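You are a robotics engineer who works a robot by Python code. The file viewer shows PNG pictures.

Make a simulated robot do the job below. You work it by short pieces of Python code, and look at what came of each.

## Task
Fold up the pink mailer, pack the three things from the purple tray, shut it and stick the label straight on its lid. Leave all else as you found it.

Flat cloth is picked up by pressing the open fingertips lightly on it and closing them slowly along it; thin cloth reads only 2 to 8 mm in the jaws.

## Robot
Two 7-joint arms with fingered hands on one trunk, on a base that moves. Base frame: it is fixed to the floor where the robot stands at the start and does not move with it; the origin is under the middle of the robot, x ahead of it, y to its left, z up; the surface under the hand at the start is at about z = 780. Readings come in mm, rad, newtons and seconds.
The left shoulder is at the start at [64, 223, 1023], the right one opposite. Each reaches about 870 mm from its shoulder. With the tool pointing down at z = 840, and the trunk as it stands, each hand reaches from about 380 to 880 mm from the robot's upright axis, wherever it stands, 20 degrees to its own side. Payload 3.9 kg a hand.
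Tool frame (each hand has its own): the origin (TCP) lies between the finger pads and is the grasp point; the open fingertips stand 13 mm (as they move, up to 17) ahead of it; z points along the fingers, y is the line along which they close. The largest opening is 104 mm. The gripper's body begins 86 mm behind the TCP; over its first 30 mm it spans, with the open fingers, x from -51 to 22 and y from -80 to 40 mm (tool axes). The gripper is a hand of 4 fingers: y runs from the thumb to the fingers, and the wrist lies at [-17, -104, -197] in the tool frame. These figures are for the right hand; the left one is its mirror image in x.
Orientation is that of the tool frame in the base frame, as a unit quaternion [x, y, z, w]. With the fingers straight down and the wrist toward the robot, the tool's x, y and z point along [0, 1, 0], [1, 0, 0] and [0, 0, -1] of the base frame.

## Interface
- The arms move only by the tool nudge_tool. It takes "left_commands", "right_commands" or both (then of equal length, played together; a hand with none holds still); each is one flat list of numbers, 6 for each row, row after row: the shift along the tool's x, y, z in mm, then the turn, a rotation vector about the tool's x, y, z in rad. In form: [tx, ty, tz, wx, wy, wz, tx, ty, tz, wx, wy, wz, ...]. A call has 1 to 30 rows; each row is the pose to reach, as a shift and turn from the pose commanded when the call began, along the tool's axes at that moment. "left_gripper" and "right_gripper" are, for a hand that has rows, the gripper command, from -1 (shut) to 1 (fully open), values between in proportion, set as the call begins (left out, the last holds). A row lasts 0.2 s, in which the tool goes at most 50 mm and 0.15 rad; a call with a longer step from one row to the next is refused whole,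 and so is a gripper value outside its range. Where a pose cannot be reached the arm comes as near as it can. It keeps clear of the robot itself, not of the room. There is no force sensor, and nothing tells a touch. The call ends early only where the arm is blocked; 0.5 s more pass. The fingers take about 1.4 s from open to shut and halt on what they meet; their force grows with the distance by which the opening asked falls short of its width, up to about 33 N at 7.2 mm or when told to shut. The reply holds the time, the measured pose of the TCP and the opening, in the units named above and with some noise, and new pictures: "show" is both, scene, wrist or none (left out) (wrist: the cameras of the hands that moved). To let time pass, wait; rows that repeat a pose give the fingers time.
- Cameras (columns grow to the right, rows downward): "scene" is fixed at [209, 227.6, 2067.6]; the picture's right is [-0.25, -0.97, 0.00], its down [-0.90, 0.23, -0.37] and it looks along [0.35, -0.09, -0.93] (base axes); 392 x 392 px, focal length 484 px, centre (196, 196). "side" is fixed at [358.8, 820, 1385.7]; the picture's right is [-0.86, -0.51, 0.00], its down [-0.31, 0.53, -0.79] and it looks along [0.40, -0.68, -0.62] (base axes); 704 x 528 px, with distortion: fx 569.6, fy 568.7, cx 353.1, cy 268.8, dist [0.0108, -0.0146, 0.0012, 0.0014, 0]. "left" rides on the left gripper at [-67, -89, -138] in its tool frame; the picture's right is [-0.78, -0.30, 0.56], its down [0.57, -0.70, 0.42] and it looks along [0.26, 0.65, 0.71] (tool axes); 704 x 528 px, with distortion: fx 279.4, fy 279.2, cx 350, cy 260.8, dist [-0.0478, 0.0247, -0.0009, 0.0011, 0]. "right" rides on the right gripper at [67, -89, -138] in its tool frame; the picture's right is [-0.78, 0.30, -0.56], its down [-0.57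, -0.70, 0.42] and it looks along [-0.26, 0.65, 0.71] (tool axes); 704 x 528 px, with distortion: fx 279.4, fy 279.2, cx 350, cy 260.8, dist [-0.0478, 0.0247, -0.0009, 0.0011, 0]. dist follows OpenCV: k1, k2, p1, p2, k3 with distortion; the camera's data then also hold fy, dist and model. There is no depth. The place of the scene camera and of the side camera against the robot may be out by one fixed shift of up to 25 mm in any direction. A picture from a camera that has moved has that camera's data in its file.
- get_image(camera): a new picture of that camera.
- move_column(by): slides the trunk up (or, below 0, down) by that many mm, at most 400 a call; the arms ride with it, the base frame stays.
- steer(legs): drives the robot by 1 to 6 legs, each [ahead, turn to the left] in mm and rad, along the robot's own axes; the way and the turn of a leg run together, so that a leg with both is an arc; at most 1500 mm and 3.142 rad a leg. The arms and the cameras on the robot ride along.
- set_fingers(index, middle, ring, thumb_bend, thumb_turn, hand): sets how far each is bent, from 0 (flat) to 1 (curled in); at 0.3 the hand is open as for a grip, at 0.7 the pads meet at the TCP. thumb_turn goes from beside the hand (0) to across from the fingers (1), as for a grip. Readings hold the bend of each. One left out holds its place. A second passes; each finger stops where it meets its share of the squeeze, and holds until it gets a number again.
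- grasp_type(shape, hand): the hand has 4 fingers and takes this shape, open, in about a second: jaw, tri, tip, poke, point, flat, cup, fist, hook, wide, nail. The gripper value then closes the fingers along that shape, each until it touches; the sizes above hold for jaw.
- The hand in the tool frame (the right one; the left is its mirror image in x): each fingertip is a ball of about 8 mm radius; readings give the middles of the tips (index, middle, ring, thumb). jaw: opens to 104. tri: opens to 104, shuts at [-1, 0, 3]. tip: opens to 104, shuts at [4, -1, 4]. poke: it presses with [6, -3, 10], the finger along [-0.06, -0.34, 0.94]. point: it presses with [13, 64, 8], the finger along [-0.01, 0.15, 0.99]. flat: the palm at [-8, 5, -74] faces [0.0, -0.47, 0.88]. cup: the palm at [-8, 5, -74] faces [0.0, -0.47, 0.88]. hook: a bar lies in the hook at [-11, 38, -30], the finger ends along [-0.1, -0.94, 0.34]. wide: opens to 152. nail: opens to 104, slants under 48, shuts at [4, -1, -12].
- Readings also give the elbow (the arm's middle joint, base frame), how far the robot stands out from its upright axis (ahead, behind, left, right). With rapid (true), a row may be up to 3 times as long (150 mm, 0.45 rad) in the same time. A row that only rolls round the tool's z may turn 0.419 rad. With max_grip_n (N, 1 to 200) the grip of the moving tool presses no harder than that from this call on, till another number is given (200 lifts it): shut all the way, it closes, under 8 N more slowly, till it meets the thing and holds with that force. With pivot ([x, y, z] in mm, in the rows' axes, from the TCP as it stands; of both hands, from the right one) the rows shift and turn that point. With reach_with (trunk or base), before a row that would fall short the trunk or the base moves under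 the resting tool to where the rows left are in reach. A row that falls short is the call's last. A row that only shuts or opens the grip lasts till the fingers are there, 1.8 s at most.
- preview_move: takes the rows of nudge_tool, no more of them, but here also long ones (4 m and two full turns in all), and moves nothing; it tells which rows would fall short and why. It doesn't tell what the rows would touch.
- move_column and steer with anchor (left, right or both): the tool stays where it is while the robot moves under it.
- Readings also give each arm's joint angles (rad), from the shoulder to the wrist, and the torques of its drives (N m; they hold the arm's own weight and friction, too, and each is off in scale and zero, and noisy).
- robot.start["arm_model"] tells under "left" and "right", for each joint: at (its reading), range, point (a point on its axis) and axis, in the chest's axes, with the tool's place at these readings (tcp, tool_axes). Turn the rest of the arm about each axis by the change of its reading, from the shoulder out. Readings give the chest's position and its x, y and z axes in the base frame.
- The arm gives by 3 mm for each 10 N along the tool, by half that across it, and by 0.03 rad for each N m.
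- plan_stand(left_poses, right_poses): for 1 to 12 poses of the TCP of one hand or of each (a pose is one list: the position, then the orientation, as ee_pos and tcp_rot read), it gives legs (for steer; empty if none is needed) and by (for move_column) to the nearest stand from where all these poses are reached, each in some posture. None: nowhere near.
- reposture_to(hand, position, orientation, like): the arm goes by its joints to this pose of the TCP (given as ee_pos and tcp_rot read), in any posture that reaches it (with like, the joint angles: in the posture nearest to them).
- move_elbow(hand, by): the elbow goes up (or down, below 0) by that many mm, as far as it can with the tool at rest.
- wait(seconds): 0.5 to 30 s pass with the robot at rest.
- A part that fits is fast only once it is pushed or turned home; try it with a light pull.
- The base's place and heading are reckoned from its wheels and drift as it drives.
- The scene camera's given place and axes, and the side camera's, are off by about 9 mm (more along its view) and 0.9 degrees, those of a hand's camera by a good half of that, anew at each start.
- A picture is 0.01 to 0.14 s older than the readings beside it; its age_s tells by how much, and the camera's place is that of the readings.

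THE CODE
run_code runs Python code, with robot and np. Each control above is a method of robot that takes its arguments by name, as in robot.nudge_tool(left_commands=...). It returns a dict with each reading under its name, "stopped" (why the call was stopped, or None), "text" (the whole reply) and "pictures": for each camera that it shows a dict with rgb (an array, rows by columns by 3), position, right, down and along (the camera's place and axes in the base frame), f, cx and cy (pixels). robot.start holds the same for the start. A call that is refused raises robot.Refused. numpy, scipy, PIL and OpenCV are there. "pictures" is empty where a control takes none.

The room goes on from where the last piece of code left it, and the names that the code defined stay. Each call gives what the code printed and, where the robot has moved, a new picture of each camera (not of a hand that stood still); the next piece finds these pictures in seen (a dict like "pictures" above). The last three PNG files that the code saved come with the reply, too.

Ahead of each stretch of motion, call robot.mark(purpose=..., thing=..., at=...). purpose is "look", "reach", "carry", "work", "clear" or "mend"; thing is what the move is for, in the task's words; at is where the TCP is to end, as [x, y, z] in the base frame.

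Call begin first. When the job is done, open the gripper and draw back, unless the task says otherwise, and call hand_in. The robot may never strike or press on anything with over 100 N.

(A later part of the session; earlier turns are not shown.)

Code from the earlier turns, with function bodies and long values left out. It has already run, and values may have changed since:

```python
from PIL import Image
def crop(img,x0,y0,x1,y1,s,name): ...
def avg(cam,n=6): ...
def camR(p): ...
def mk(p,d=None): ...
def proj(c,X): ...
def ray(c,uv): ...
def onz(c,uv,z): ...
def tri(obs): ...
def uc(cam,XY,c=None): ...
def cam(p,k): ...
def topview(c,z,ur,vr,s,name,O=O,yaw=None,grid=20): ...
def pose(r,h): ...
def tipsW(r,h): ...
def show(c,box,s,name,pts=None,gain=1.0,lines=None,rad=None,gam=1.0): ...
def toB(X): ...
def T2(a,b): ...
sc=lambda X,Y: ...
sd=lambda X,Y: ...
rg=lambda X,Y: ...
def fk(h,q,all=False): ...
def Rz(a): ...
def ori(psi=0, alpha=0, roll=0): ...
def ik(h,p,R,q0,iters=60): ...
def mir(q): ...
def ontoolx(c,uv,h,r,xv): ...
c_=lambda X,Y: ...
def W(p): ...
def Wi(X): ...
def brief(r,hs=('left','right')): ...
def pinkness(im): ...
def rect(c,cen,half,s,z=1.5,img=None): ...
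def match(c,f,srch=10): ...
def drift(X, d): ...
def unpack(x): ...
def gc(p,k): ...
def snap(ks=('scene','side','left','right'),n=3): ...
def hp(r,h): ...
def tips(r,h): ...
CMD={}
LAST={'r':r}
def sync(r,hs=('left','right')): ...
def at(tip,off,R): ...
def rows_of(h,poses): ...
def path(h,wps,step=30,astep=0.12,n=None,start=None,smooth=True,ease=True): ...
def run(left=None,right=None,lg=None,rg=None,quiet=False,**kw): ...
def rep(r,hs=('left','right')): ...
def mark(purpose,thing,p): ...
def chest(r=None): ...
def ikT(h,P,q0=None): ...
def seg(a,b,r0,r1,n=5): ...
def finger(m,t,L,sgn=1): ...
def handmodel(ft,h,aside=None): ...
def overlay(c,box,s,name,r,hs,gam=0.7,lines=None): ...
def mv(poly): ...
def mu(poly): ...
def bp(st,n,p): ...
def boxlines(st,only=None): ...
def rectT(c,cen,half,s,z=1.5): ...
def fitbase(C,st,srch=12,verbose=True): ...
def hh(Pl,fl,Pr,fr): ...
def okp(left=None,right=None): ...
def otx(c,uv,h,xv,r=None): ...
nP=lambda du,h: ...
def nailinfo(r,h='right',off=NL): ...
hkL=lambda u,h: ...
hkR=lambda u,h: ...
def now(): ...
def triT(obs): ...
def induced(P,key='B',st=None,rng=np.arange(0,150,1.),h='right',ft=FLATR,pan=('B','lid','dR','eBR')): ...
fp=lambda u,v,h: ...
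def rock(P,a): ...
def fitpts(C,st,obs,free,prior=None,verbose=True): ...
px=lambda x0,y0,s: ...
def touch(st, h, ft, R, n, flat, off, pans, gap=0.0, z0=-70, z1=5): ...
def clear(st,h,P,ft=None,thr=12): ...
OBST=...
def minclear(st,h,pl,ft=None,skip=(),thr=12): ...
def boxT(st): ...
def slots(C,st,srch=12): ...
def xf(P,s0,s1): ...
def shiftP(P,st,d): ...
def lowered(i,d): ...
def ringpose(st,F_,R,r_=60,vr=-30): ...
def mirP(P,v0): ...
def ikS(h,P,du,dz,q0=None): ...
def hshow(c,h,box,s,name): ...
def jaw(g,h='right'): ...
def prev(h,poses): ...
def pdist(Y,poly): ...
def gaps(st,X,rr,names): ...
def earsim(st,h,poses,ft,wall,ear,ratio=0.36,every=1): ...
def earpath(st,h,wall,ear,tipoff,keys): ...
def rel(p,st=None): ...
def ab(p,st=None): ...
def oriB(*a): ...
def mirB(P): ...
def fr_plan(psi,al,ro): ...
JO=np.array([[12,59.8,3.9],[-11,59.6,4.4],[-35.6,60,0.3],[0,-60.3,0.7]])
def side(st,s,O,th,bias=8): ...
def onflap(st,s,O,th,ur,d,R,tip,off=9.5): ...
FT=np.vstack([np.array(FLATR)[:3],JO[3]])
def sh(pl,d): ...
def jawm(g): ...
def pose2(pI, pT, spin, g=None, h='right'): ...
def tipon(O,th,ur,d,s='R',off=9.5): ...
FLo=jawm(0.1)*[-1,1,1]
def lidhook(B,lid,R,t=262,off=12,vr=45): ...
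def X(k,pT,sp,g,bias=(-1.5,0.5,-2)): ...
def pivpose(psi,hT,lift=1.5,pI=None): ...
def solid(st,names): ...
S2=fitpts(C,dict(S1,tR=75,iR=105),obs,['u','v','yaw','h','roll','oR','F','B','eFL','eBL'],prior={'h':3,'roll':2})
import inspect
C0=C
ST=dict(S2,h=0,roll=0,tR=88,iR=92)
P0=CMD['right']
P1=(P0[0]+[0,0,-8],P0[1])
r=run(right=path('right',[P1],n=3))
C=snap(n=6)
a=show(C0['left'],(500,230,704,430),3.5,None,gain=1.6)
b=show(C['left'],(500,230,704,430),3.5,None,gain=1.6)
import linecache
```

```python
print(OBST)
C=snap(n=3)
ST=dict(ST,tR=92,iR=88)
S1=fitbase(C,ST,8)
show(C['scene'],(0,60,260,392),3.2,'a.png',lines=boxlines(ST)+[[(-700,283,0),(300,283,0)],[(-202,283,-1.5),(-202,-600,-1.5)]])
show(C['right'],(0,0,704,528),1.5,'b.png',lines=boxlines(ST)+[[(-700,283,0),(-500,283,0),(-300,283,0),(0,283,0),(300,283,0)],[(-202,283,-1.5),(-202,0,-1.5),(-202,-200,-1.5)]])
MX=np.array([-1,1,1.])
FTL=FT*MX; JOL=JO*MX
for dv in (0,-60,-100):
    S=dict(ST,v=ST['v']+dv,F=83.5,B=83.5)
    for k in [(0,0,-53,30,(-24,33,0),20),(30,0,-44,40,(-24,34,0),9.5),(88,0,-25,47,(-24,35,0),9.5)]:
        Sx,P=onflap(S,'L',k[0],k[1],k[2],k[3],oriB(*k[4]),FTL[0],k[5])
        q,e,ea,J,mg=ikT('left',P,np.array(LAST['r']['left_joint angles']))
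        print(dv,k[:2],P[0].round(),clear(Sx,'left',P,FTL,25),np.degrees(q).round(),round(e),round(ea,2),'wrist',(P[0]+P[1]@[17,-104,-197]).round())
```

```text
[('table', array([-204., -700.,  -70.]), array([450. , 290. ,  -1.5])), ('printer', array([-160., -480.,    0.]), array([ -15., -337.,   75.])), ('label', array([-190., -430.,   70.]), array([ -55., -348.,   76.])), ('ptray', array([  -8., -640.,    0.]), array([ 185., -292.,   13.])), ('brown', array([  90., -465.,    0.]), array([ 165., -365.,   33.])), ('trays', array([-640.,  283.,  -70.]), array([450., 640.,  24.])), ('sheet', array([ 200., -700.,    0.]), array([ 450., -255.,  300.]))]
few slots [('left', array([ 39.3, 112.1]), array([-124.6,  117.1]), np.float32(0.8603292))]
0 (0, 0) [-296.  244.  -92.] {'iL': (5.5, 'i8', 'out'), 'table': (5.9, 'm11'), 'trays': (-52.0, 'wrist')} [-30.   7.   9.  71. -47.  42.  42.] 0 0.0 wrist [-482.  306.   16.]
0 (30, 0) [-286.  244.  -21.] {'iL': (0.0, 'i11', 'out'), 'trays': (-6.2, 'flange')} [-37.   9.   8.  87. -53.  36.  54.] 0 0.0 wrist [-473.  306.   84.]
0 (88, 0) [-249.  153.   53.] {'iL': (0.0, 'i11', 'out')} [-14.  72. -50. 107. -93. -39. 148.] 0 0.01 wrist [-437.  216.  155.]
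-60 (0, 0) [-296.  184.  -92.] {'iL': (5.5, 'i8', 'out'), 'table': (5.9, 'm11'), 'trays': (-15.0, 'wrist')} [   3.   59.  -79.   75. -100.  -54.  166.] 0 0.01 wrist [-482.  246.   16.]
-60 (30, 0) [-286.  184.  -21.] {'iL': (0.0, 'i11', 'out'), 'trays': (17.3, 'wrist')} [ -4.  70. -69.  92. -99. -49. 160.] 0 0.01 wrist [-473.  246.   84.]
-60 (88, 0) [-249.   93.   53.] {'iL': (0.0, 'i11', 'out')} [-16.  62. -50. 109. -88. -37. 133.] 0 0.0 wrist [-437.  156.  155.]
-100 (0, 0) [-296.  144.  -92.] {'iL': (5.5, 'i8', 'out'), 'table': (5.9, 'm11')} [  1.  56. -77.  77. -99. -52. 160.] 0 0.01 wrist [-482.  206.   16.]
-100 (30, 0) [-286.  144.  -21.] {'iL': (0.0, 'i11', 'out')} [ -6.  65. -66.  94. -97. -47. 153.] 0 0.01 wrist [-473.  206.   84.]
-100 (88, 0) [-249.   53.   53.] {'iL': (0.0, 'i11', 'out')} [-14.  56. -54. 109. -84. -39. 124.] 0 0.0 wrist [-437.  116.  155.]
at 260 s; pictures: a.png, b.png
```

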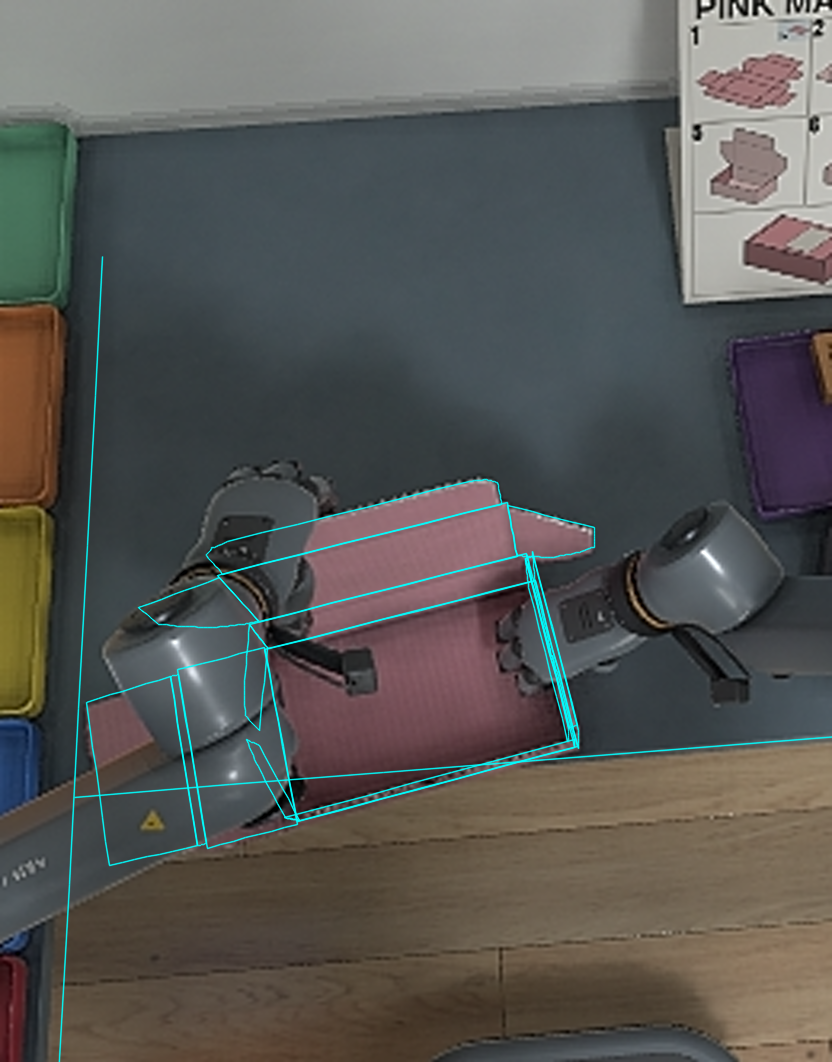

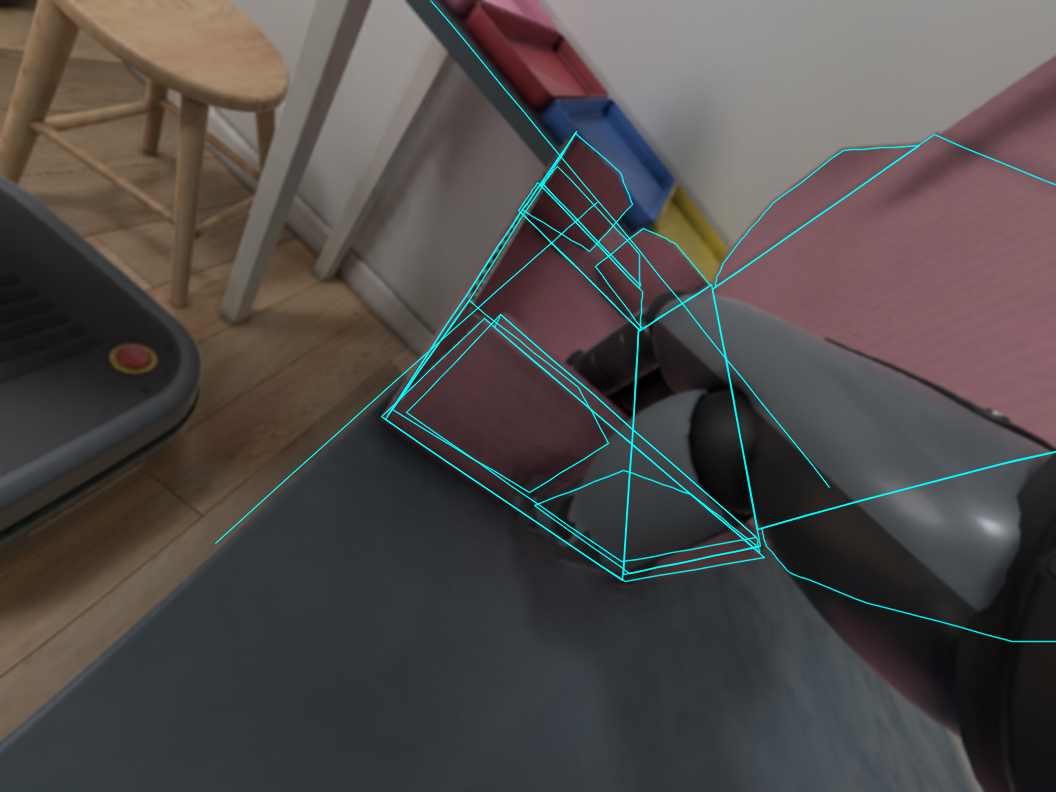

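```python
print([(j['range']) for j in robot.start['arm_model']['left']['joints']] if 'joints' in robot.start['arm_model']['left'] else robot.start['arm_model']['left'])
def jl(g): return jawm(g)*MX
def oB(S,*a): return Rz(S['yaw'])@ori(*a)
def leftplan(S,al=26,ps=-24):
    K=[]
    for O,ur,d,p,a,off in [(0,-55,30,ps,al,22),(10,-54,33,ps,al,12),(30,-46,40,ps-4,al+2,10),(55,-36,45,ps-14,al+5,9.5),(75,-30,47,ps-24,al+7,9.5),(88,-27,47,ps-32,al+8,9.5)]:
        Sx,P=onflap(S,'L',O,0,ur,d,oB(S,p,a,0),FTL[0],off); K.append((Sx,P,FTL))
    for th,d,p,a,g in [(10,48,-65,33,1),(35,48,-80,28,1),(60,47,-90,27,.7),(90,46,-90,33,.15),(120,45,-90,22,-.1),(150,44,-90,10,-.45),(180,43,-90,2,-.85)]:
        Sx,P=onflap(S,'L',90,th,-22,d,oB(S,p,a,0),jl(g)[0],9.5); K.append((Sx,P,jl(g)))
    return K
for u0,v0,yw in [(-142,-80,10.6),(-125,-80,20),(-110,-70,30)]:
    S=dict(ST,u=u0,v=v0,yaw=yw,F=83.5,B=83.5,eFL=80,eBL=80)
    K=leftplan(S)
    low=K[0][1]; low1=(low[0]+Rz(yw-24)@[-30,0,-2],low[1])
    u1=(CMD['left'][0]+[0,0,40],CMD['left'][1]); u2=(np.array([-240,low[0][1]-20,230.]),oB(S,-20,10,0)); u3=(low1[0]+[-5,0,70],low1[1])
    pl=[u1,u2,u3,low1]+[k[1] for k in K]
    print(u0,v0,yw,prev('left',pl))
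    q=np.array(LAST['r']['left_joint angles'])
    for Sx,P,ft in K:
        q,e,ea,J,mg=ikT('left',P,q)
        print('  ',round(Sx['oL']),round(Sx['tL']+Sx['iL']),P[0].round(),'th',rel(P[0]+P[1]@ft[3],S),clear(Sx,'left',P,ft,15),np.degrees(q).round(),round(e),'wr',(P[0]+P[1]@[17,-104,-197]).round())
```

```text
], [269.9, 493.4, 87.7], [303.0, 493.4, 43.8]], 'axis': [[0.0, -0.9553, -0.2956], [0.9494, 0.0929, -0.3], [0.2557, -0.7833, 0.5666], [0.6236, -0.3142, -0.7158], [-0.7026, 0.1762, -0.6894], [-0.1418, -0.9841, -0.107], [-0.6018, -0.0001, 0.7986]], 'slides': [False, False, False, False, False, False, False], 'tcp': [374.3, 476.7, -108.9], 'tool_axes': [[0.0001, 1.0, 0.0002], [1.0, -0.0001, 0.0], [0.0, 0.0002, -1.0]]}
-142 -80 10.6 left hand would fall short: row 2, 3, 4, 5, 6, 7, 8, 9, 10, 11, 12 (row 2: the arm would meet the robot's body; short by 62.0 mm and 0.052 rad; another posture of the arm reaches the last pose; with reach_with the robot looks for 
   0 0 [-307.  167.  -86.] th [-165.5  294.9 -112.7] {'iL': (4.4, 'm5', 'out'), 'table': (8.0, 'm11'), 'trays': (9.9, 'wrist')} [ -3.  62. -71.  84. -97. -43. 157.] 0 wr [-478.  225.   46.]
   10 0 [-306.  170.  -56.] th [-164.5  298.2  -82.7] {'iL': (-2.3, 'i9', 'out'), 'table': (9.9, 'm11')} [ -1.  68. -75.  91. -92. -45. 154.] 0 wr [-477.  229.   76.]
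   30 0 [-293.  171.  -14.] th [-148.8  299.7  -43.3] {'iL': (-0.9, 'i8', 'out')} [  3.  75. -77.  98. -93. -45. 156.] 0 wr [-464.  243.  111.]
   55 0 [-267.  153.   28.] th [-120.7  283.5   -3.7] {'iL': (0.0, 'i11', 'out')} [  18.   81.  -87.  102. -100.  -43.  164.] 0 wr [-429.  256.  143.]
   75 0 [-244.  124.   49.] th [-96.2 256.5  15.6] {'iL': (0.0, 'i11', 'out')} [  38.   80. -103.  101. -105.  -43.  171.] 0 wr [-388.  256.  158.]
   88 0 [-227.  101.   54.] th [-78.1 234.9  20. ] {'iL': (0.0, 'i11', 'out')} [  57.   74. -121.   98. -106.  -47.  171.] 4 wr [-353.  253.  159.]
   90 10 [-206.   82.  101.] th [-54.5 216.1  67.2] {'iL': (0.0, 'i11', 'out')} [  81.   69. -141.  100. -106.  -49.  171.] 9 wr [-305.  250.  209.]
   90 35 [-189.   65.  101.] th [-28.9 203.3  71.6] {'iL': (0.0, 'i11', 'out')} [  94.   56. -146.   94. -111.  -51.  171.] 55 wr [-238.  243.  226.]
   90 60 [-176.   42.   91.] th [-10.8 172.3  66.4] {'iL': (-0.0, 'i11', 'out')} [  96.   45. -146.   87. -114.  -56.  171.] 78 wr [-193.  224.  219.]
   90 90 [-172.   16.   70.] th [-12.1 131.7  48.1] {'eFL': (-4.7, 't10', 'out'), 'eBL': (14.0, 't10', 'out'), 'oL': (4.2, 't10', 'out'), 'iL': (-0.1, 'm11', 'out')} [  88.   41. -146.   79. -111.  -61.  171.] 47 wr [-191.  211.  179.]
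   90 120 [-173.   14.   54.] th [-12.8 127.3  40.5] {'eFL': (-8.0, 't10', 'out'), 'eBL': (13.1, 't10', 'in'), 'oL': (-0.2, 't10', 'out'), 'iL': (-0.1, 'm11', 'out')} [  93.   38. -146.   83. -110.  -50.  171.] 65 wr [-187.  185.  198.]
   90 150 [-174.   19.   42.] th [-13.6 125.8  35.2] {'eFL': (-8.0, 't10', 'in'), 'eBL': (13.4, 't10', 'in'), 'oL': (-1.7, 't10', 'out'), 'iL': (-0.1, 'm11', 'out')} [  99.   33. -146.   88. -107.  -38.  171.] 92 wr [-183.  157.  218.]
   90 180 [-177.   29.   35.] th [-14.6 126.3  31.3] {'eFL': (-8.0, 't10', 'out'), 'eBL': (13.9, 't10', 'in'), 'oL': (-1.2, 't10', 'out'), 'iL': (-0.1, 'r11', 'out')} [ 103.   30. -146.   90. -105.  -32.  171.] 114 wr [-181.  141.  228.]
-125 -80 20 left hand would fall short: row 2, 3, 4, 5, 6, 7, 8, 9, 10, 11, 12, 13, 14 (row 2: the arm would meet the robot's body; short by 46.0 mm and 0.035 rad; another posture of the arm reaches the last pose; with reach_with the robot lo
   0 0 [-328.  137.  -86.] th [-165.5  294.9 -112.7] {'iL': (4.4, 'm5', 'out')} [-13.  54. -64.  87. -89. -47. 144.] 0 wr [-506.  166.   46.]
   10 0 [-328.  140.  -56.] th [-164.5  298.2  -82.7] {'iL': (-2.3, 'i9', 'out')} [-13.  59. -65.  94. -85. -49. 141.] 0 wr [-506.  170.   76.]
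   30 0 [-315.  143.  -14.] th [-148.8  299.7  -43.3] {'iL': (-0.9, 'i8', 'out')} [-12.  67. -65. 102. -85. -48. 141.] 0 wr [-495.  186.  111.]
   55 0 [-287.  129.   28.] th [-120.7  283.5   -3.7] {'iL': (0.0, 'i11', 'out')} [ -3.  75. -68. 107. -90. -43. 147.] 0 wr [-463.  204.  143.]
   75 0 [-259.  105.   49.] th [-96.2 256.5  15.6] {'iL': (-0.0, 'i11', 'out')} [ 11.  78. -77. 107. -96. -39. 154.] 0 wr [-423.  211.  158.]
   88 0 [-239.   85.   54.] th [-78.1 234.9  20. ] {'iL': (0.0, 'i11', 'out')} [  29.   77.  -92.  104. -101.  -39.  162.] 0 wr [-387.  214.  159.]
   90 10 [-215.   69.  101.] th [-54.5 216.1  67.2] {'iL': (-0.0, 'i11', 'out')} [  55.   80. -111.  108. -104.  -36.  171.] 1 wr [-340.  219.  209.]
   90 35 [-195.   55.  101.] th [-28.9 203.3  71.6] {'iL': (0.0, 'i11', 'out')} [  90.   61. -146.  100. -104.  -45.  171.] 12 wr [-273.  223.  226.]
   90 60 [-178.   35.   91.] th [-10.8 172.3  66.4] {'iL': (0.0, 'i11', 'out')} [  93.   50. -146.   92. -107.  -49.  171.] 41 wr [-224.  212.  219.]
   90 90 [-171.   10.   70.] th [-12.1 131.7  48.1] {'eFL': (-4.7, 't10', 'out'), 'eBL': (14.0, 't10', 'out'), 'oL': (4.2, 't10', 'out'), 'iL': (-0.1, 'm11', 'out')} [  86.   45. -146.   84. -105.  -56.  171.] 19 wr [-221.  199.  179.]
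   90 120 [-171.    8.   54.] th [-12.7 127.3  40.5] {'eFL': (-8.0, 't10', 'out'), 'eBL': (13.1, 't10', 'in'), 'oL': (-0.2, 't10', 'out'), 'iL': (-0.1, 'm11', 'out')} [  91.   42. -146.   87. -103.  -44.  171.] 27 wr [-213.  174.  198.]
   90 150 [-173.   13.   42.] th [-13.6 125.8  35.2] {'eFL': (-8.0, 't10', 'in'), 'eBL': (13.4, 't10', 'in'), 'oL': (-1.7, 't10', 'out'), 'iL': (-0.1, 'm11', 'out')} [  96.   37. -146.   89. -101.  -32.  171.] 47 wr [-204.  147.  218.]
   90 180 [-178.   22.   35.] th [-14.6 126.3  31.3] {'eFL': (-8.0, 't10', 'out'), 'eBL': (13.9, 't10', 'in'), 'oL': (-1.2, 't10', 'out'), 'iL': (-0.1, 'r11', 'out')} [ 100.   34. -146.   91. -100.  -25.  171.] 68 wr [-199.  132.  228.]
-110 -70 30 left hand would fall short: row 2, 3, 4, 5, 6, 7, 8, 9, 10, 11, 12, 13, 14 (row 2: the arm would meet the robot's body; short by 24.0 mm and 0.052 rad; another posture of the arm reaches the last pose; with reach_with the robot lo
   0 0 [-347.  108.  -86.] th [-165.5  294.9 -112.7] {'iL': (4.4, 'm5', 'out')} [-16.  47. -65.  88. -82. -57. 135.] 0 wr [-528.  106.   46.]
   10 0 [-348.  112.  -56.] th [-164.5  298.2  -82.7] {'iL': (-2.3, 'i9', 'out')} [-18.  51. -64.  95. -80. -58. 132.] 0 wr [-529.  110.   76.]
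   30 0 [-336.  117.  -14.] th [-148.8  299.7  -43.3] {'iL': (-0.9, 'i8', 'out')} [-18.  58. -64. 104. -80. -57. 130.] 0 wr [-521.  128.  111.]
   55 0 [-305.  108.   28.] th [-120.7  283.5   -3.7] {'iL': (0.0, 'i11', 'out')} [-13.  66. -63. 110. -82. -50. 132.] 0 wr [-492.  151.  143.]
   75 0 [-274.   89.   49.] th [-96.2 256.5  15.6] {'iL': (0.0, 'i11', 'out')} [ -6.  70. -64. 111. -86. -42. 137.] 0 wr [-454.  165.  158.]
   88 0 [-251.   73.   54.] th [-78.1 234.9  20. ] {'iL': (-0.0, 'i11', 'out')} [  4.  72. -69. 108. -91. -37. 144.] 0 wr [-420.  174.  159.]
   90 10 [-224.   61.  101.] th [-54.5 216.1  67.2] {'iL': (-0.0, 'i11', 'out')} [ 17.  80. -74. 113. -94. -28. 152.] 0 wr [-374.  187.  209.]
   90 35 [-203.   51.  101.] th [-28.9 203.3  71.6] {'iL': (0.0, 'i11', 'out')} [  70.   75. -123.  107. -102.  -32.  171.] 4 wr [-308.  203.  226.]
   90 60 [-182.   34.   91.] th [-10.8 172.3  66.4] {'iL': (-0.0, 'i11', 'out')} [  88.   58. -143.   97. -101.  -42.  171.] 11 wr [-259.  200.  219.]
   90 90 [-171.   11.   70.] th [-12.1 131.7  48.1] {'eFL': (-4.7, 't10', 'out'), 'eBL': (14.0, 't10', 'out'), 'oL': (4.2, 't10', 'out'), 'iL': (-0.1, 'm11', 'out')} [  79.   54. -137.   90. -102.  -47.  171.] 11 wr [-253.  188.  179.]
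   90 120 [-170.    9.   54.] th [-12.7 127.3  40.5] {'eFL': (-8.0, 't10', 'out'), 'eBL': (13.1, 't10', 'in'), 'oL': (-0.2, 't10', 'out'), 'iL': (-0.1, 'm11', 'out')} [  84.   51. -138.   92.  -99.  -35.  171.] 11 wr [-241.  165.  198.]
   90 150 [-174.   13.   42.] th [-13.6 125.8  35.2] {'eFL': (-8.0, 't10', 'in'), 'eBL': (13.4, 't10', 'in'), 'oL': (-1.7, 't10', 'out'), 'iL': (-0.1, 'm11', 'out')} [  90.   47. -141.   93.  -96.  -23.  171.] 13 wr [-227.  140.  218.]
   90 180 [-179.   21.   35.] th [-14.6 126.3  31.3] {'eFL': (-8.0, 't10', 'out'), 'eBL': (13.9, 't10', 'in'), 'oL': (-1.2, 't10', 'out'), 'iL': (-0.1, 'r11', 'out')} [  94.   42. -145.   93.  -94.  -18.  171.] 16 wr [-220.  125.  228.]
at 260 s; pictures: scene, side
```

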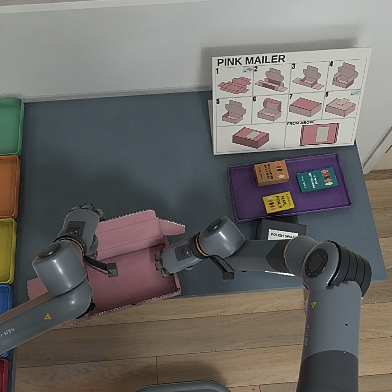

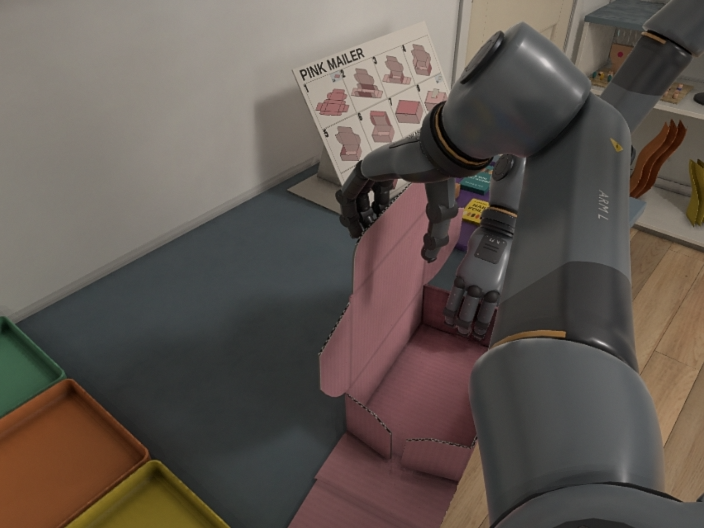

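```python
print(np.degrees(robot.start['arm_model']['left']['range']).round().tolist())
c_,Rc=chest(); print('shoulder',c_+Rc@np.array(robot.start['arm_model']['left']['point'][1]))
def prevl(h,poses):
    t=robot.preview_move(**{h+'_commands':rows_of(h,poses)})['text']
    return 'ok' if 'fall short' not in t else t.split('\n')[0][:420]
for u0,v0,yw in [(-142,-80,10.6),(-142,-60,10.6),(-150,-90,5),(-128,-70,18)]:
  for al,ps in ((26,-24),(24,-34)):
    S=dict(ST,u=u0,v=v0,yaw=yw,F=83.5,B=83.5,eFL=80,eBL=80)
    K=leftplan(S,al,ps)
    low=K[0][1]; low1=(low[0]+Rz(yw+ps)@[-30,0,-2],low[1])
    u1=(CMD['left'][0]+[5,5,35],CMD['left'][1]); u2=(np.array([-140,low[0][1],230.]),oB(S,-20,5,0)); u2b=(np.array([-240,low[0][1],100.]),oB(S,ps,15,0)); u3=(low1[0]+[0,0,80],low1[1])
    pl=[u1,u2,u2b,u3,low1]+[k[1] for k in K]
    print(u0,v0,yw,al,ps,prevl('left',pl), clear(K[0][0],'left',low1,FTL,25))
```

```text
[[-66.0, 170.0], [-23.0, 147.0], [-147.0, 147.0], [2.0, 144.0], [-164.0, 164.0], [-115.0, 115.0], [-172.0, 172.0]]
shoulder [-574.4  129.6  502.9]
-142 -80 10.6 26 -24 ok {'iL': (12.9, 'm9', 'out'), 'trays': (2.7, 'wrist')}
-142 -80 10.6 24 -34 ok {'iL': (11.2, 'm9', 'out'), 'trays': (-26.5, 'wrist')}
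-142 -60 10.6 26 -24 ok {'iL': (12.9, 'm9', 'out'), 'trays': (-15.2, 'wrist')}
-142 -60 10.6 24 -34 ok {'iL': (11.2, 'm9', 'out'), 'trays': (-36.3, 'flange')}
-150 -90 5 26 -24 ok {'iL': (12.9, 'm9', 'out'), 'table': (20.8, 'm11'), 'trays': (-18.6, 'wrist')}
-150 -90 5 24 -34 ok {'iL': (11.2, 'm9', 'out'), 'table': (10.7, 'r11'), 'trays': (-36.3, 'wrist')}
-128 -70 18 26 -24 ok {'iL': (12.9, 'm9', 'out')}
-128 -70 18 24 -34 ok {'iL': (11.2, 'm9', 'out'), 'trays': (0.3, 'wrist')}
at 260 s; pictures: scene, side
```

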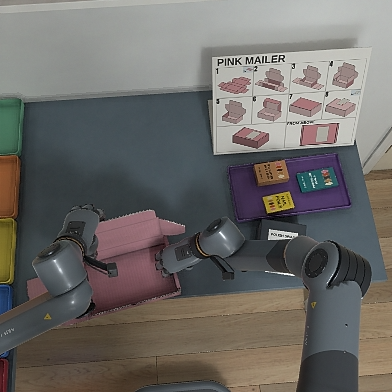

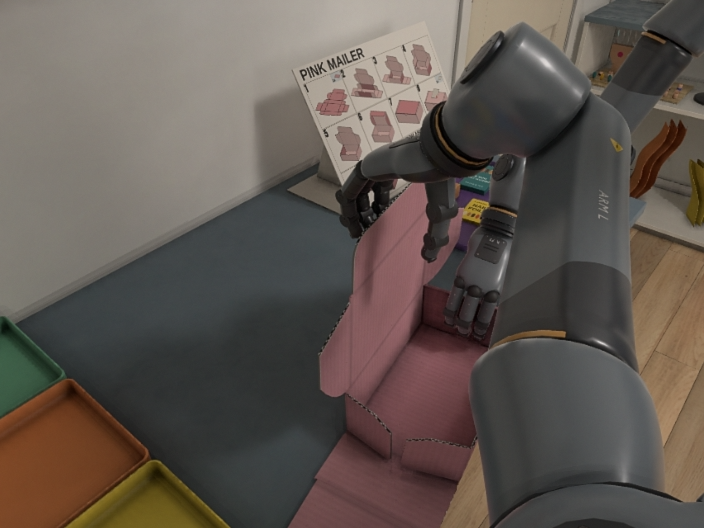

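```python
SN=dict(ST,u=-130,v=-85,yaw=17,F=83.5,B=83.5,eFL=76,eBL=76,lid=0)
Pr=xf(CMD['right'],ST,SN); Pr=(Pr[0]+[0,0,4.5],Pr[1])
K=leftplan(SN,26,-24); low=K[0][1]
u1=(CMD['left'][0]+[12,4,42],CMD['left'][1]); u2=(np.array([-100,130,285.]),oB(SN,-20,3,0)); u2b=(np.array([-190,170,165.]),oB(SN,-24,10,0))
pl_=path('left',[u1,u2,u2b],step=32)
Pr0=(CMD['right'][0]+[0,0,4],CMD['right'][1])
pr_=path('right',[Pr0],n=2)+path('right',[Pr],start=Pr0,n=7)
print(len(pl_),len(pr_))
for i,P in enumerate(pl_):
    s=min(1,max(0,(i-1)/7)); Sx=dict(SN,u=ST['u']+(SN['u']-ST['u'])*s,v=ST['v']+(SN['v']-ST['v'])*s,yaw=ST['yaw']+(SN['yaw']-ST['yaw'])*s,B=83.5 if i>1 else 88)
    print(i,P[0].round(),clear(Sx,'left',P,FLo,25))
print(clear(SN,'right',Pr,None,40).keys(),okp(left=pl_,right=pr_))
```

```text
11 9
0 [-98.  43. 289.] {'tuck': (-6.4, 'i11', 'out')}
1 [-93.  45. 304.] {'tuck': (9.8, 'i11', 'out')}
2 [-94.  60. 303.] {'tuck': (10.3, 'm11', 'in')}
3 [-96.  96. 296.] {'tuck': (4.7, 'i11', 'in')}
4 [-99. 128. 286.] {}
5 [-107.  142.  273.] {}
6 [-120.  153.  254.] {}
7 [-137.  161.  231.] {}
8 [-155.  166.  209.] {}
9 [-173.  169.  187.] {}
10 [-190.  170.  165.] {}
dict_keys(['base', 'eFR', 'eBR', 'oR', 'tR', 'iR', 'dR', 'table']) True
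at 260 s; pictures: scene, side
```

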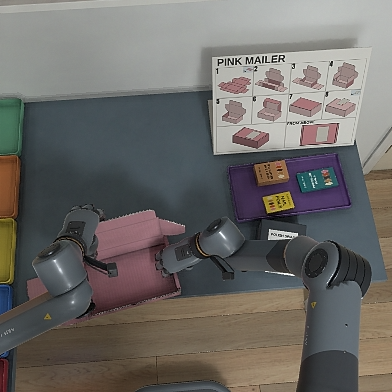

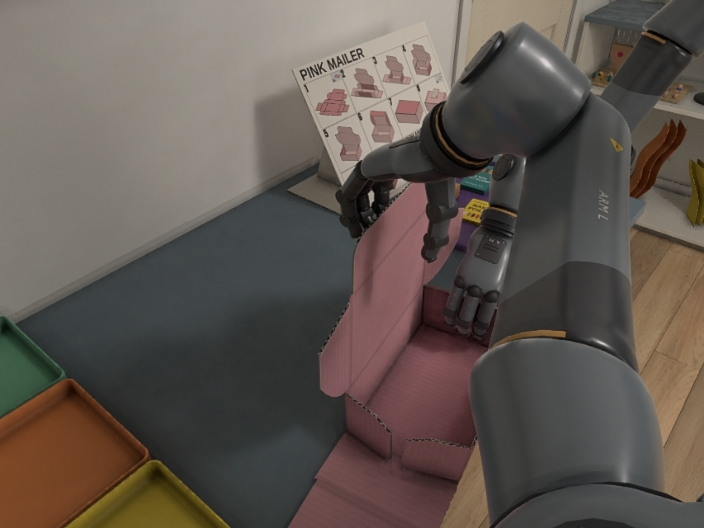

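```python
u1=(CMD['left'][0]+[14,6,44],CMD['left'][1]); u2=(np.array([-100,135,300.]),oB(SN,-20,3,0))
pl_=path('left',[u1,u2,u2b],step=32)
if okp(left=pl_,right=pr_):
    mark('carry','pink mailer: slide it right to make room for its left side',Pr[0])
    r=run(left=pl_,right=pr_,lg=1)
    C=snap(n=3); S1=fitbase(C,SN,14)
    a=show(C['left'],(0,0,704,528),1,None,lines=boxlines(SN),gain=1.3); b=show(C['right'],(0,0,704,528),1,None,lines=boxlines(SN),gain=1.3)
    Image.fromarray(np.hstack([a,b])).save('w.png')
```

```text
left tcp [-191.   170.4  168.1] err [-1.   0.4  3.1] aerr [-0.1  0.1 -0. ] gap 102.7 q [-17.  78. -25. 136.   5. -43.  68.] elb [-595.  409.  425.]
    tips [[-138.3, 151.8, 173.5], [-130.7, 174.1, 174.3], [-127.7, 198.3, 178.1], [-249.5, 178.0, 156.9]] bend [0.33, 0.3, 0.3, 0.29, 0.98]
right tcp [-108.8 -205.    31.1] err [-0.2 -2.5  1.6] aerr [0.  0.  0.1] gap 11.8 q [  76.   44. -128.   70.    5.   43.   44.] elb [-287. -435.  466.]
    tips [[-120.0, -194.6, 28.4], [-102.1, -188.7, 30.3], [-82.2, -185.1, 35.9], [-106.4, -211.6, 30.7]] bend [0.67, 0.67, 0.68, 0.67, 1.0]
few slots [('scene', array([ 39.3, 112.1]), array([-113.1,   31.6]), np.float32(0.85589254))]
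at 263 s; pictures: scene, right, left, side, w.png
```

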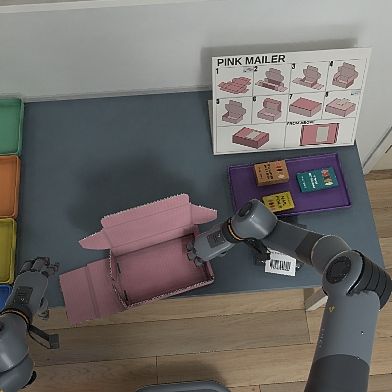

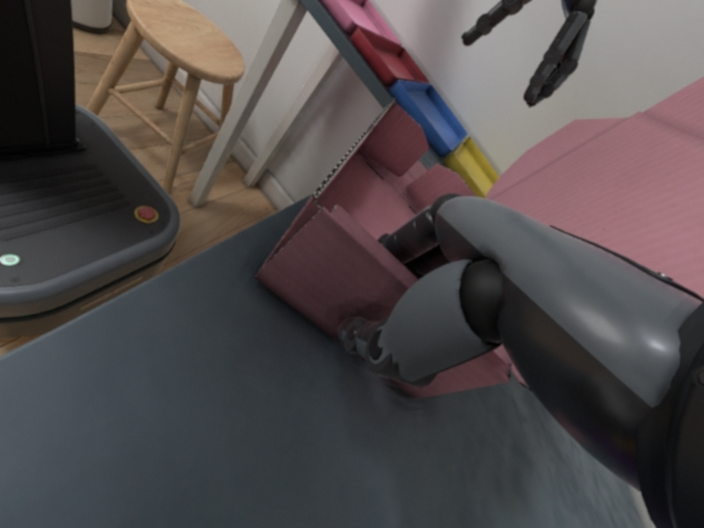

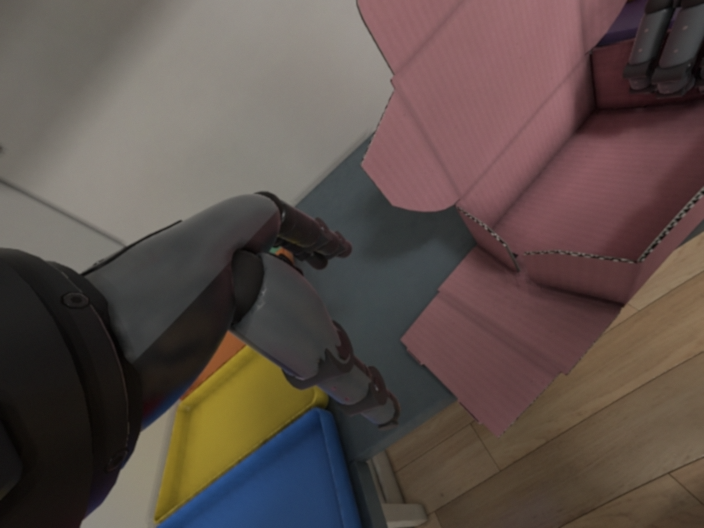

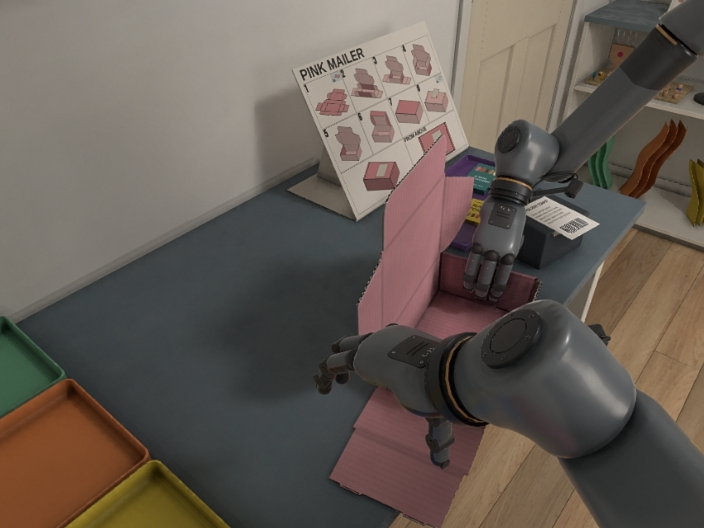

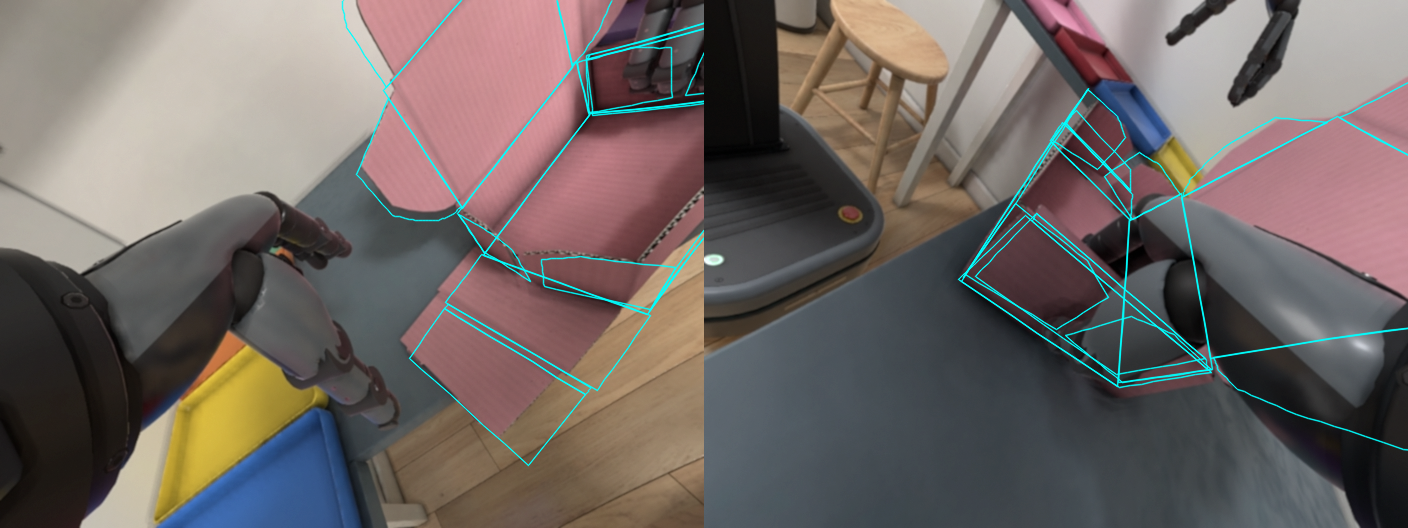

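```python
A=np.array
obs=[('left','iL',(68.5,270),A([402,340.])),('left','iL',(-68.5,270),A([499,437.])),('left','oL',(76,192),A([438,291.])),('left','oL',(-76,192),A([569,375.])),('left','oL',(76,118),A([476,247.])),('left','oL',(-76,118),A([624,305.])),
('side','iL',(68.5,270),A([331,480.])),('side','oL',(76,192),A([353,428.])),('left','B',(147,115),A([459,208.])),('left','F',(-147,115),A([640,262.])),('right','oR',(-76,-118),A([257,278.])),('left','lid',(292,107),A([393,76.])),('left','eFL',(-130,185.5),A([521,253.])),('left','eBL',(130,185.5),A([515,258.]))]
S1=fitpts(C,dict(SN,yaw=13),obs,['u','v','yaw','F','B','lid','eFL','eBL'])
a=show(C['left'],(0,0,704,528),1,None,lines=boxlines(S1),gain=1.3); b=show(C['side'],(0,0,704,528),1,None,lines=boxlines(S1),gain=1.3)
Image.fromarray(np.hstack([a,b])).save('w.png')
print(rel(CMD['right'][0],S1),rel(tips(r,'right'),S1))
```

```text
{'u': -121.5, 'v': -86.0, 'yaw': 13.6, 'F': 83.8, 'B': 96.4, 'lid': -11.7, 'eFL': 73.9, 'eBL': 74.6} res [2.1 2.5 0.5 0.9 1.  2.5 4.4 2.7 4.4 1.7 0.7 6.1 2.3 1.6]
[ -14.9 -116.3   29.5] [[ -24.  -105.9   28.4]
 [  -5.3 -104.5   30.3]
 [  14.9 -105.6   35.9]
 [ -14.9 -125.7   30.7]]
at 263 s; pictures: w.png
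```

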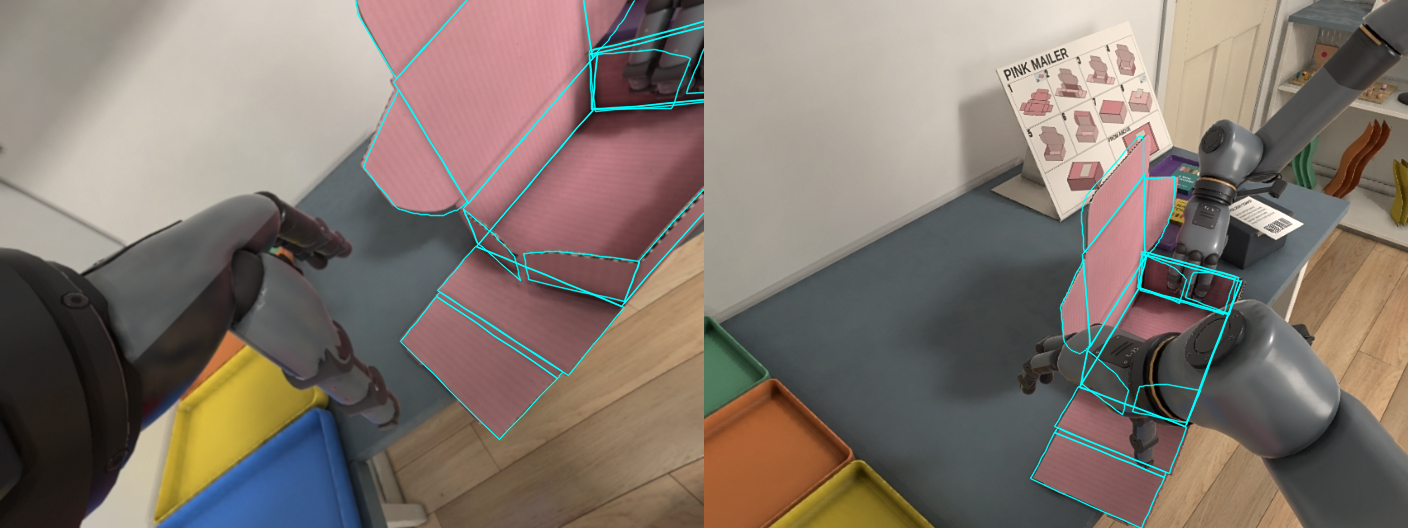

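```python
ST=dict(S1,B=90,lid=-5,F=84)
def lift_keys(S,al=27,ps=-20):
    K=[]
    for O,ur,d,p,a,off in [(0,-59,36,ps,al,24),(10,-58,38,ps,al,13),(30,-50,42,ps-7,al+2,10.5),(55,-40,46,ps-18,al+4,9.5),(75,-33,48,ps-28,al+6,9.5),(87,-30,49,ps-35,al+7,9.5)]:
        Sx,P=onflap(S,'L',O,0,ur,d,oB(S,p,a,0),FTL[0],off); K.append((Sx,P,FTL))
    return K
for al,ps in ((27,-20),(30,-22),(33,-24)):
    K=lift_keys(ST,al,ps); print(al,ps)
    for Sx,P,ft in K: print('  ',round(Sx['oL']),'tips',(P[0]+ft@P[1].T).round().tolist(),clear(Sx,'left',P,ft,25))
tipH=ab((0,-30,0))
for ps in (35,50,65,89):
    PH=(ab((-5,-35,8)),oriB(ps,0,0)); print(ps,clear(ST,'right',PH,jaw(-1),25))
```

```text
27 -20
   0 tips [[-234.0, 129.0, -24.0], [-219.0, 153.0, -25.0], [-226.0, 182.0, -24.0], [-358.0, 158.0, -117.0]] {'iL': (8.1, 'm7', 'out'), 'table': (6.9, 'm11')}
   10 tips [[-234.0, 131.0, 8.0], [-219.0, 156.0, 7.0], [-225.0, 184.0, 8.0], [-357.0, 160.0, -85.0]] {'iL': (-0.5, 'i9', 'out'), 'table': (9.0, 'm11')}
   30 tips [[-224.0, 126.0, 52.0], [-206.0, 148.0, 52.0], [-209.0, 177.0, 52.0], [-340.0, 169.0, -45.0]] {'iL': (0.1, 'i8', 'out')}
   55 tips [[-207.0, 98.0, 99.0], [-185.0, 117.0, 99.0], [-183.0, 146.0, 98.0], [-310.0, 161.0, -3.0]] {'iL': (0.0, 'i11', 'out')}
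   75 tips [[-191.0, 62.0, 122.0], [-166.0, 77.0, 123.0], [-159.0, 105.0, 122.0], [-278.0, 140.0, 17.0]] {'iL': (0.0, 'i11', 'out')}
   87 tips [[-182.0, 37.0, 129.0], [-156.0, 49.0, 130.0], [-145.0, 76.0, 129.0], [-258.0, 124.0, 22.0]] {'iL': (0.0, 'i11', 'out')}
30 -22
   0 tips [[-234.0, 129.0, -24.0], [-218.0, 153.0, -24.0], [-224.0, 181.0, -24.0], [-352.0, 161.0, -123.0]] {'iL': (9.2, 'm7', 'out'), 'table': (6.0, 'm11')}
   10 tips [[-234.0, 131.0, 8.0], [-218.0, 155.0, 8.0], [-223.0, 184.0, 8.0], [-351.0, 164.0, -92.0]] {'iL': (0.4, 'i9', 'out'), 'table': (8.6, 'm11')}
   30 tips [[-224.0, 126.0, 52.0], [-205.0, 148.0, 53.0], [-207.0, 177.0, 52.0], [-334.0, 171.0, -51.0]] {'iL': (1.0, 'i11', 'out')}
   55 tips [[-207.0, 98.0, 99.0], [-184.0, 116.0, 100.0], [-181.0, 145.0, 99.0], [-302.0, 162.0, -9.0]] {'iL': (0.0, 'i11', 'out')}
   75 tips [[-191.0, 62.0, 122.0], [-166.0, 76.0, 124.0], [-157.0, 104.0, 122.0], [-271.0, 140.0, 11.0]] {'iL': (0.0, 'i11', 'out')}
   87 tips [[-182.0, 37.0, 129.0], [-155.0, 48.0, 131.0], [-143.0, 75.0, 129.0], [-250.0, 123.0, 16.0]] {'iL': (0.0, 'i11', 'out')}
33 -24
   0 tips [[-234.0, 129.0, -24.0], [-217.0, 152.0, -23.0], [-222.0, 181.0, -24.0], [-345.0, 164.0, -130.0]] {'iL': (10.3, 'm7', 'out'), 'table': (5.2, 'm11'), 'trays': (23.9, 'wrist')}
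   10 tips [[-234.0, 131.0, 8.0], [-217.0, 155.0, 9.0], [-222.0, 184.0, 8.0], [-345.0, 167.0, -98.0]] {'iL': (1.2, 'i9', 'out'), 'table': (8.3, 'm11'), 'trays': (24.0, 'wrist')}
   30 tips [[-224.0, 126.0, 52.0], [-205.0, 147.0, 54.0], [-206.0, 176.0, 52.0], [-327.0, 174.0, -57.0]] {'iL': (1.0, 'i11', 'out'), 'trays': (21.9, 'wrist')}
   55 tips [[-207.0, 98.0, 99.0], [-184.0, 115.0, 100.0], [-179.0, 144.0, 99.0], [-295.0, 162.0, -15.0]] {'iL': (0.0, 'i11', 'out')}
   75 tips [[-191.0, 62.0, 122.0], [-165.0, 75.0, 124.0], [-156.0, 103.0, 122.0], [-264.0, 139.0, 5.0]] {'iL': (0.0, 'i11', 'out')}
   87 tips [[-182.0, 37.0, 129.0], [-155.0, 47.0, 132.0], [-142.0, 73.0, 130.0], [-243.0, 121.0, 10.0]] {'iL': (-0.0, 'i11', 'out')}
35 {'base': (-5.5, 'i11', 'in'), 'B': (24.0, 'r5', 'in'), 'lid': (24.8, 'r1', 'in'), 'table': (-2.5, 'i11')}
50 {'base': (-5.5, 'i11', 'in'), 'B': (23.2, 'r2', 'in'), 'lid': (23.3, 'r1', 'in'), 'table': (-2.5, 'i11')}
65 {'base': (-5.5, 'i11', 'in'), 'B': (24.7, 'r1', 'in'), 'lid': (23.5, 'palm', 'in'), 'table': (-2.5, 'i11')}
89 {'base': (-5.5, 'i11', 'in'), 'lid': (24.1, 'wrist', 'in'), 'dR': (2.5, 'wrist', 'in'), 'table': (-2.5, 'i11')}
at 263 s; pictures: none, as the robot has not moved
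```

```python
K=lift_keys(ST,30,-22); low=K[0][1]
Hd=Rz(ST['yaw']-22)
low1=(low[0]+Hd@[-26,0,8],low[1]); u3=(low[0]+Hd@[-28,0,75],oriB(-22,27,0)); u2c=(low[0]+Hd@[15,0,160],oriB(-22,18,0))
pl_=path('left',[u2c,u3,low1,low],step=32)
print(len(pl_),minclear(ST,'left',pl_,JOL,thr=25))
if okp(left=pl_+[k[1] for k in K[1:]]):
    mark('reach','pink mailer: left side flap',low[0])
    r=run(left=pl_,right=[CMD['right']],rg=-0.45)
    C=snap(n=4); S1=fitbase(C,ST,10)
    show(C['side'],(420,220,560,340),7,'s.png',gain=1.9); show(C['right'],(200,80,540,420),3,'r.png',gain=1.6)
    show(C['left'],(0,0,704,528),1.3,'l.png',lines=boxlines(ST),gain=1.3)
```

```text
13 {'iL': (12.5, 'm11', 8)}
left tcp [-299.5  154.2  -90.6] err [0.9 0.5 2. ] aerr [ 0.   0.4 -0.2] gap 102.7 q [-39.  -0.  -4.  83. -40.  25.  31.] elb [-729.  112.  256.]
    tips [[-252.3, 135.0, -67.1], [-244.6, 157.2, -64.7], [-242.3, 181.5, -61.1], [-350.6, 162.3, -121.0]] bend [0.33, 0.3, 0.3, 0.29, 0.98]
right tcp [-108.  -205.3   30.5] err [ 0.7 -2.8  1. ] aerr [0.  0.  0.1] gap 26.7 q [  75.   43. -128.   69.    5.   43.   43.] elb [-285. -437.  466.]
    tips [[-121.9, -186.4, 28.5], [-104.3, -180.1, 29.6], [-84.7, -174.4, 33.8], [-101.3, -226.6, 25.7]] bend [0.59, 0.58, 0.59, 0.6, 1.0]
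base [-124.9  -86.8   13.6] [('scene', [0.0, -0.0]), ('scene', [0.0, -0.0])]
at 266 s; pictures: scene, right, left, side, s.png, r.png, l.png
```

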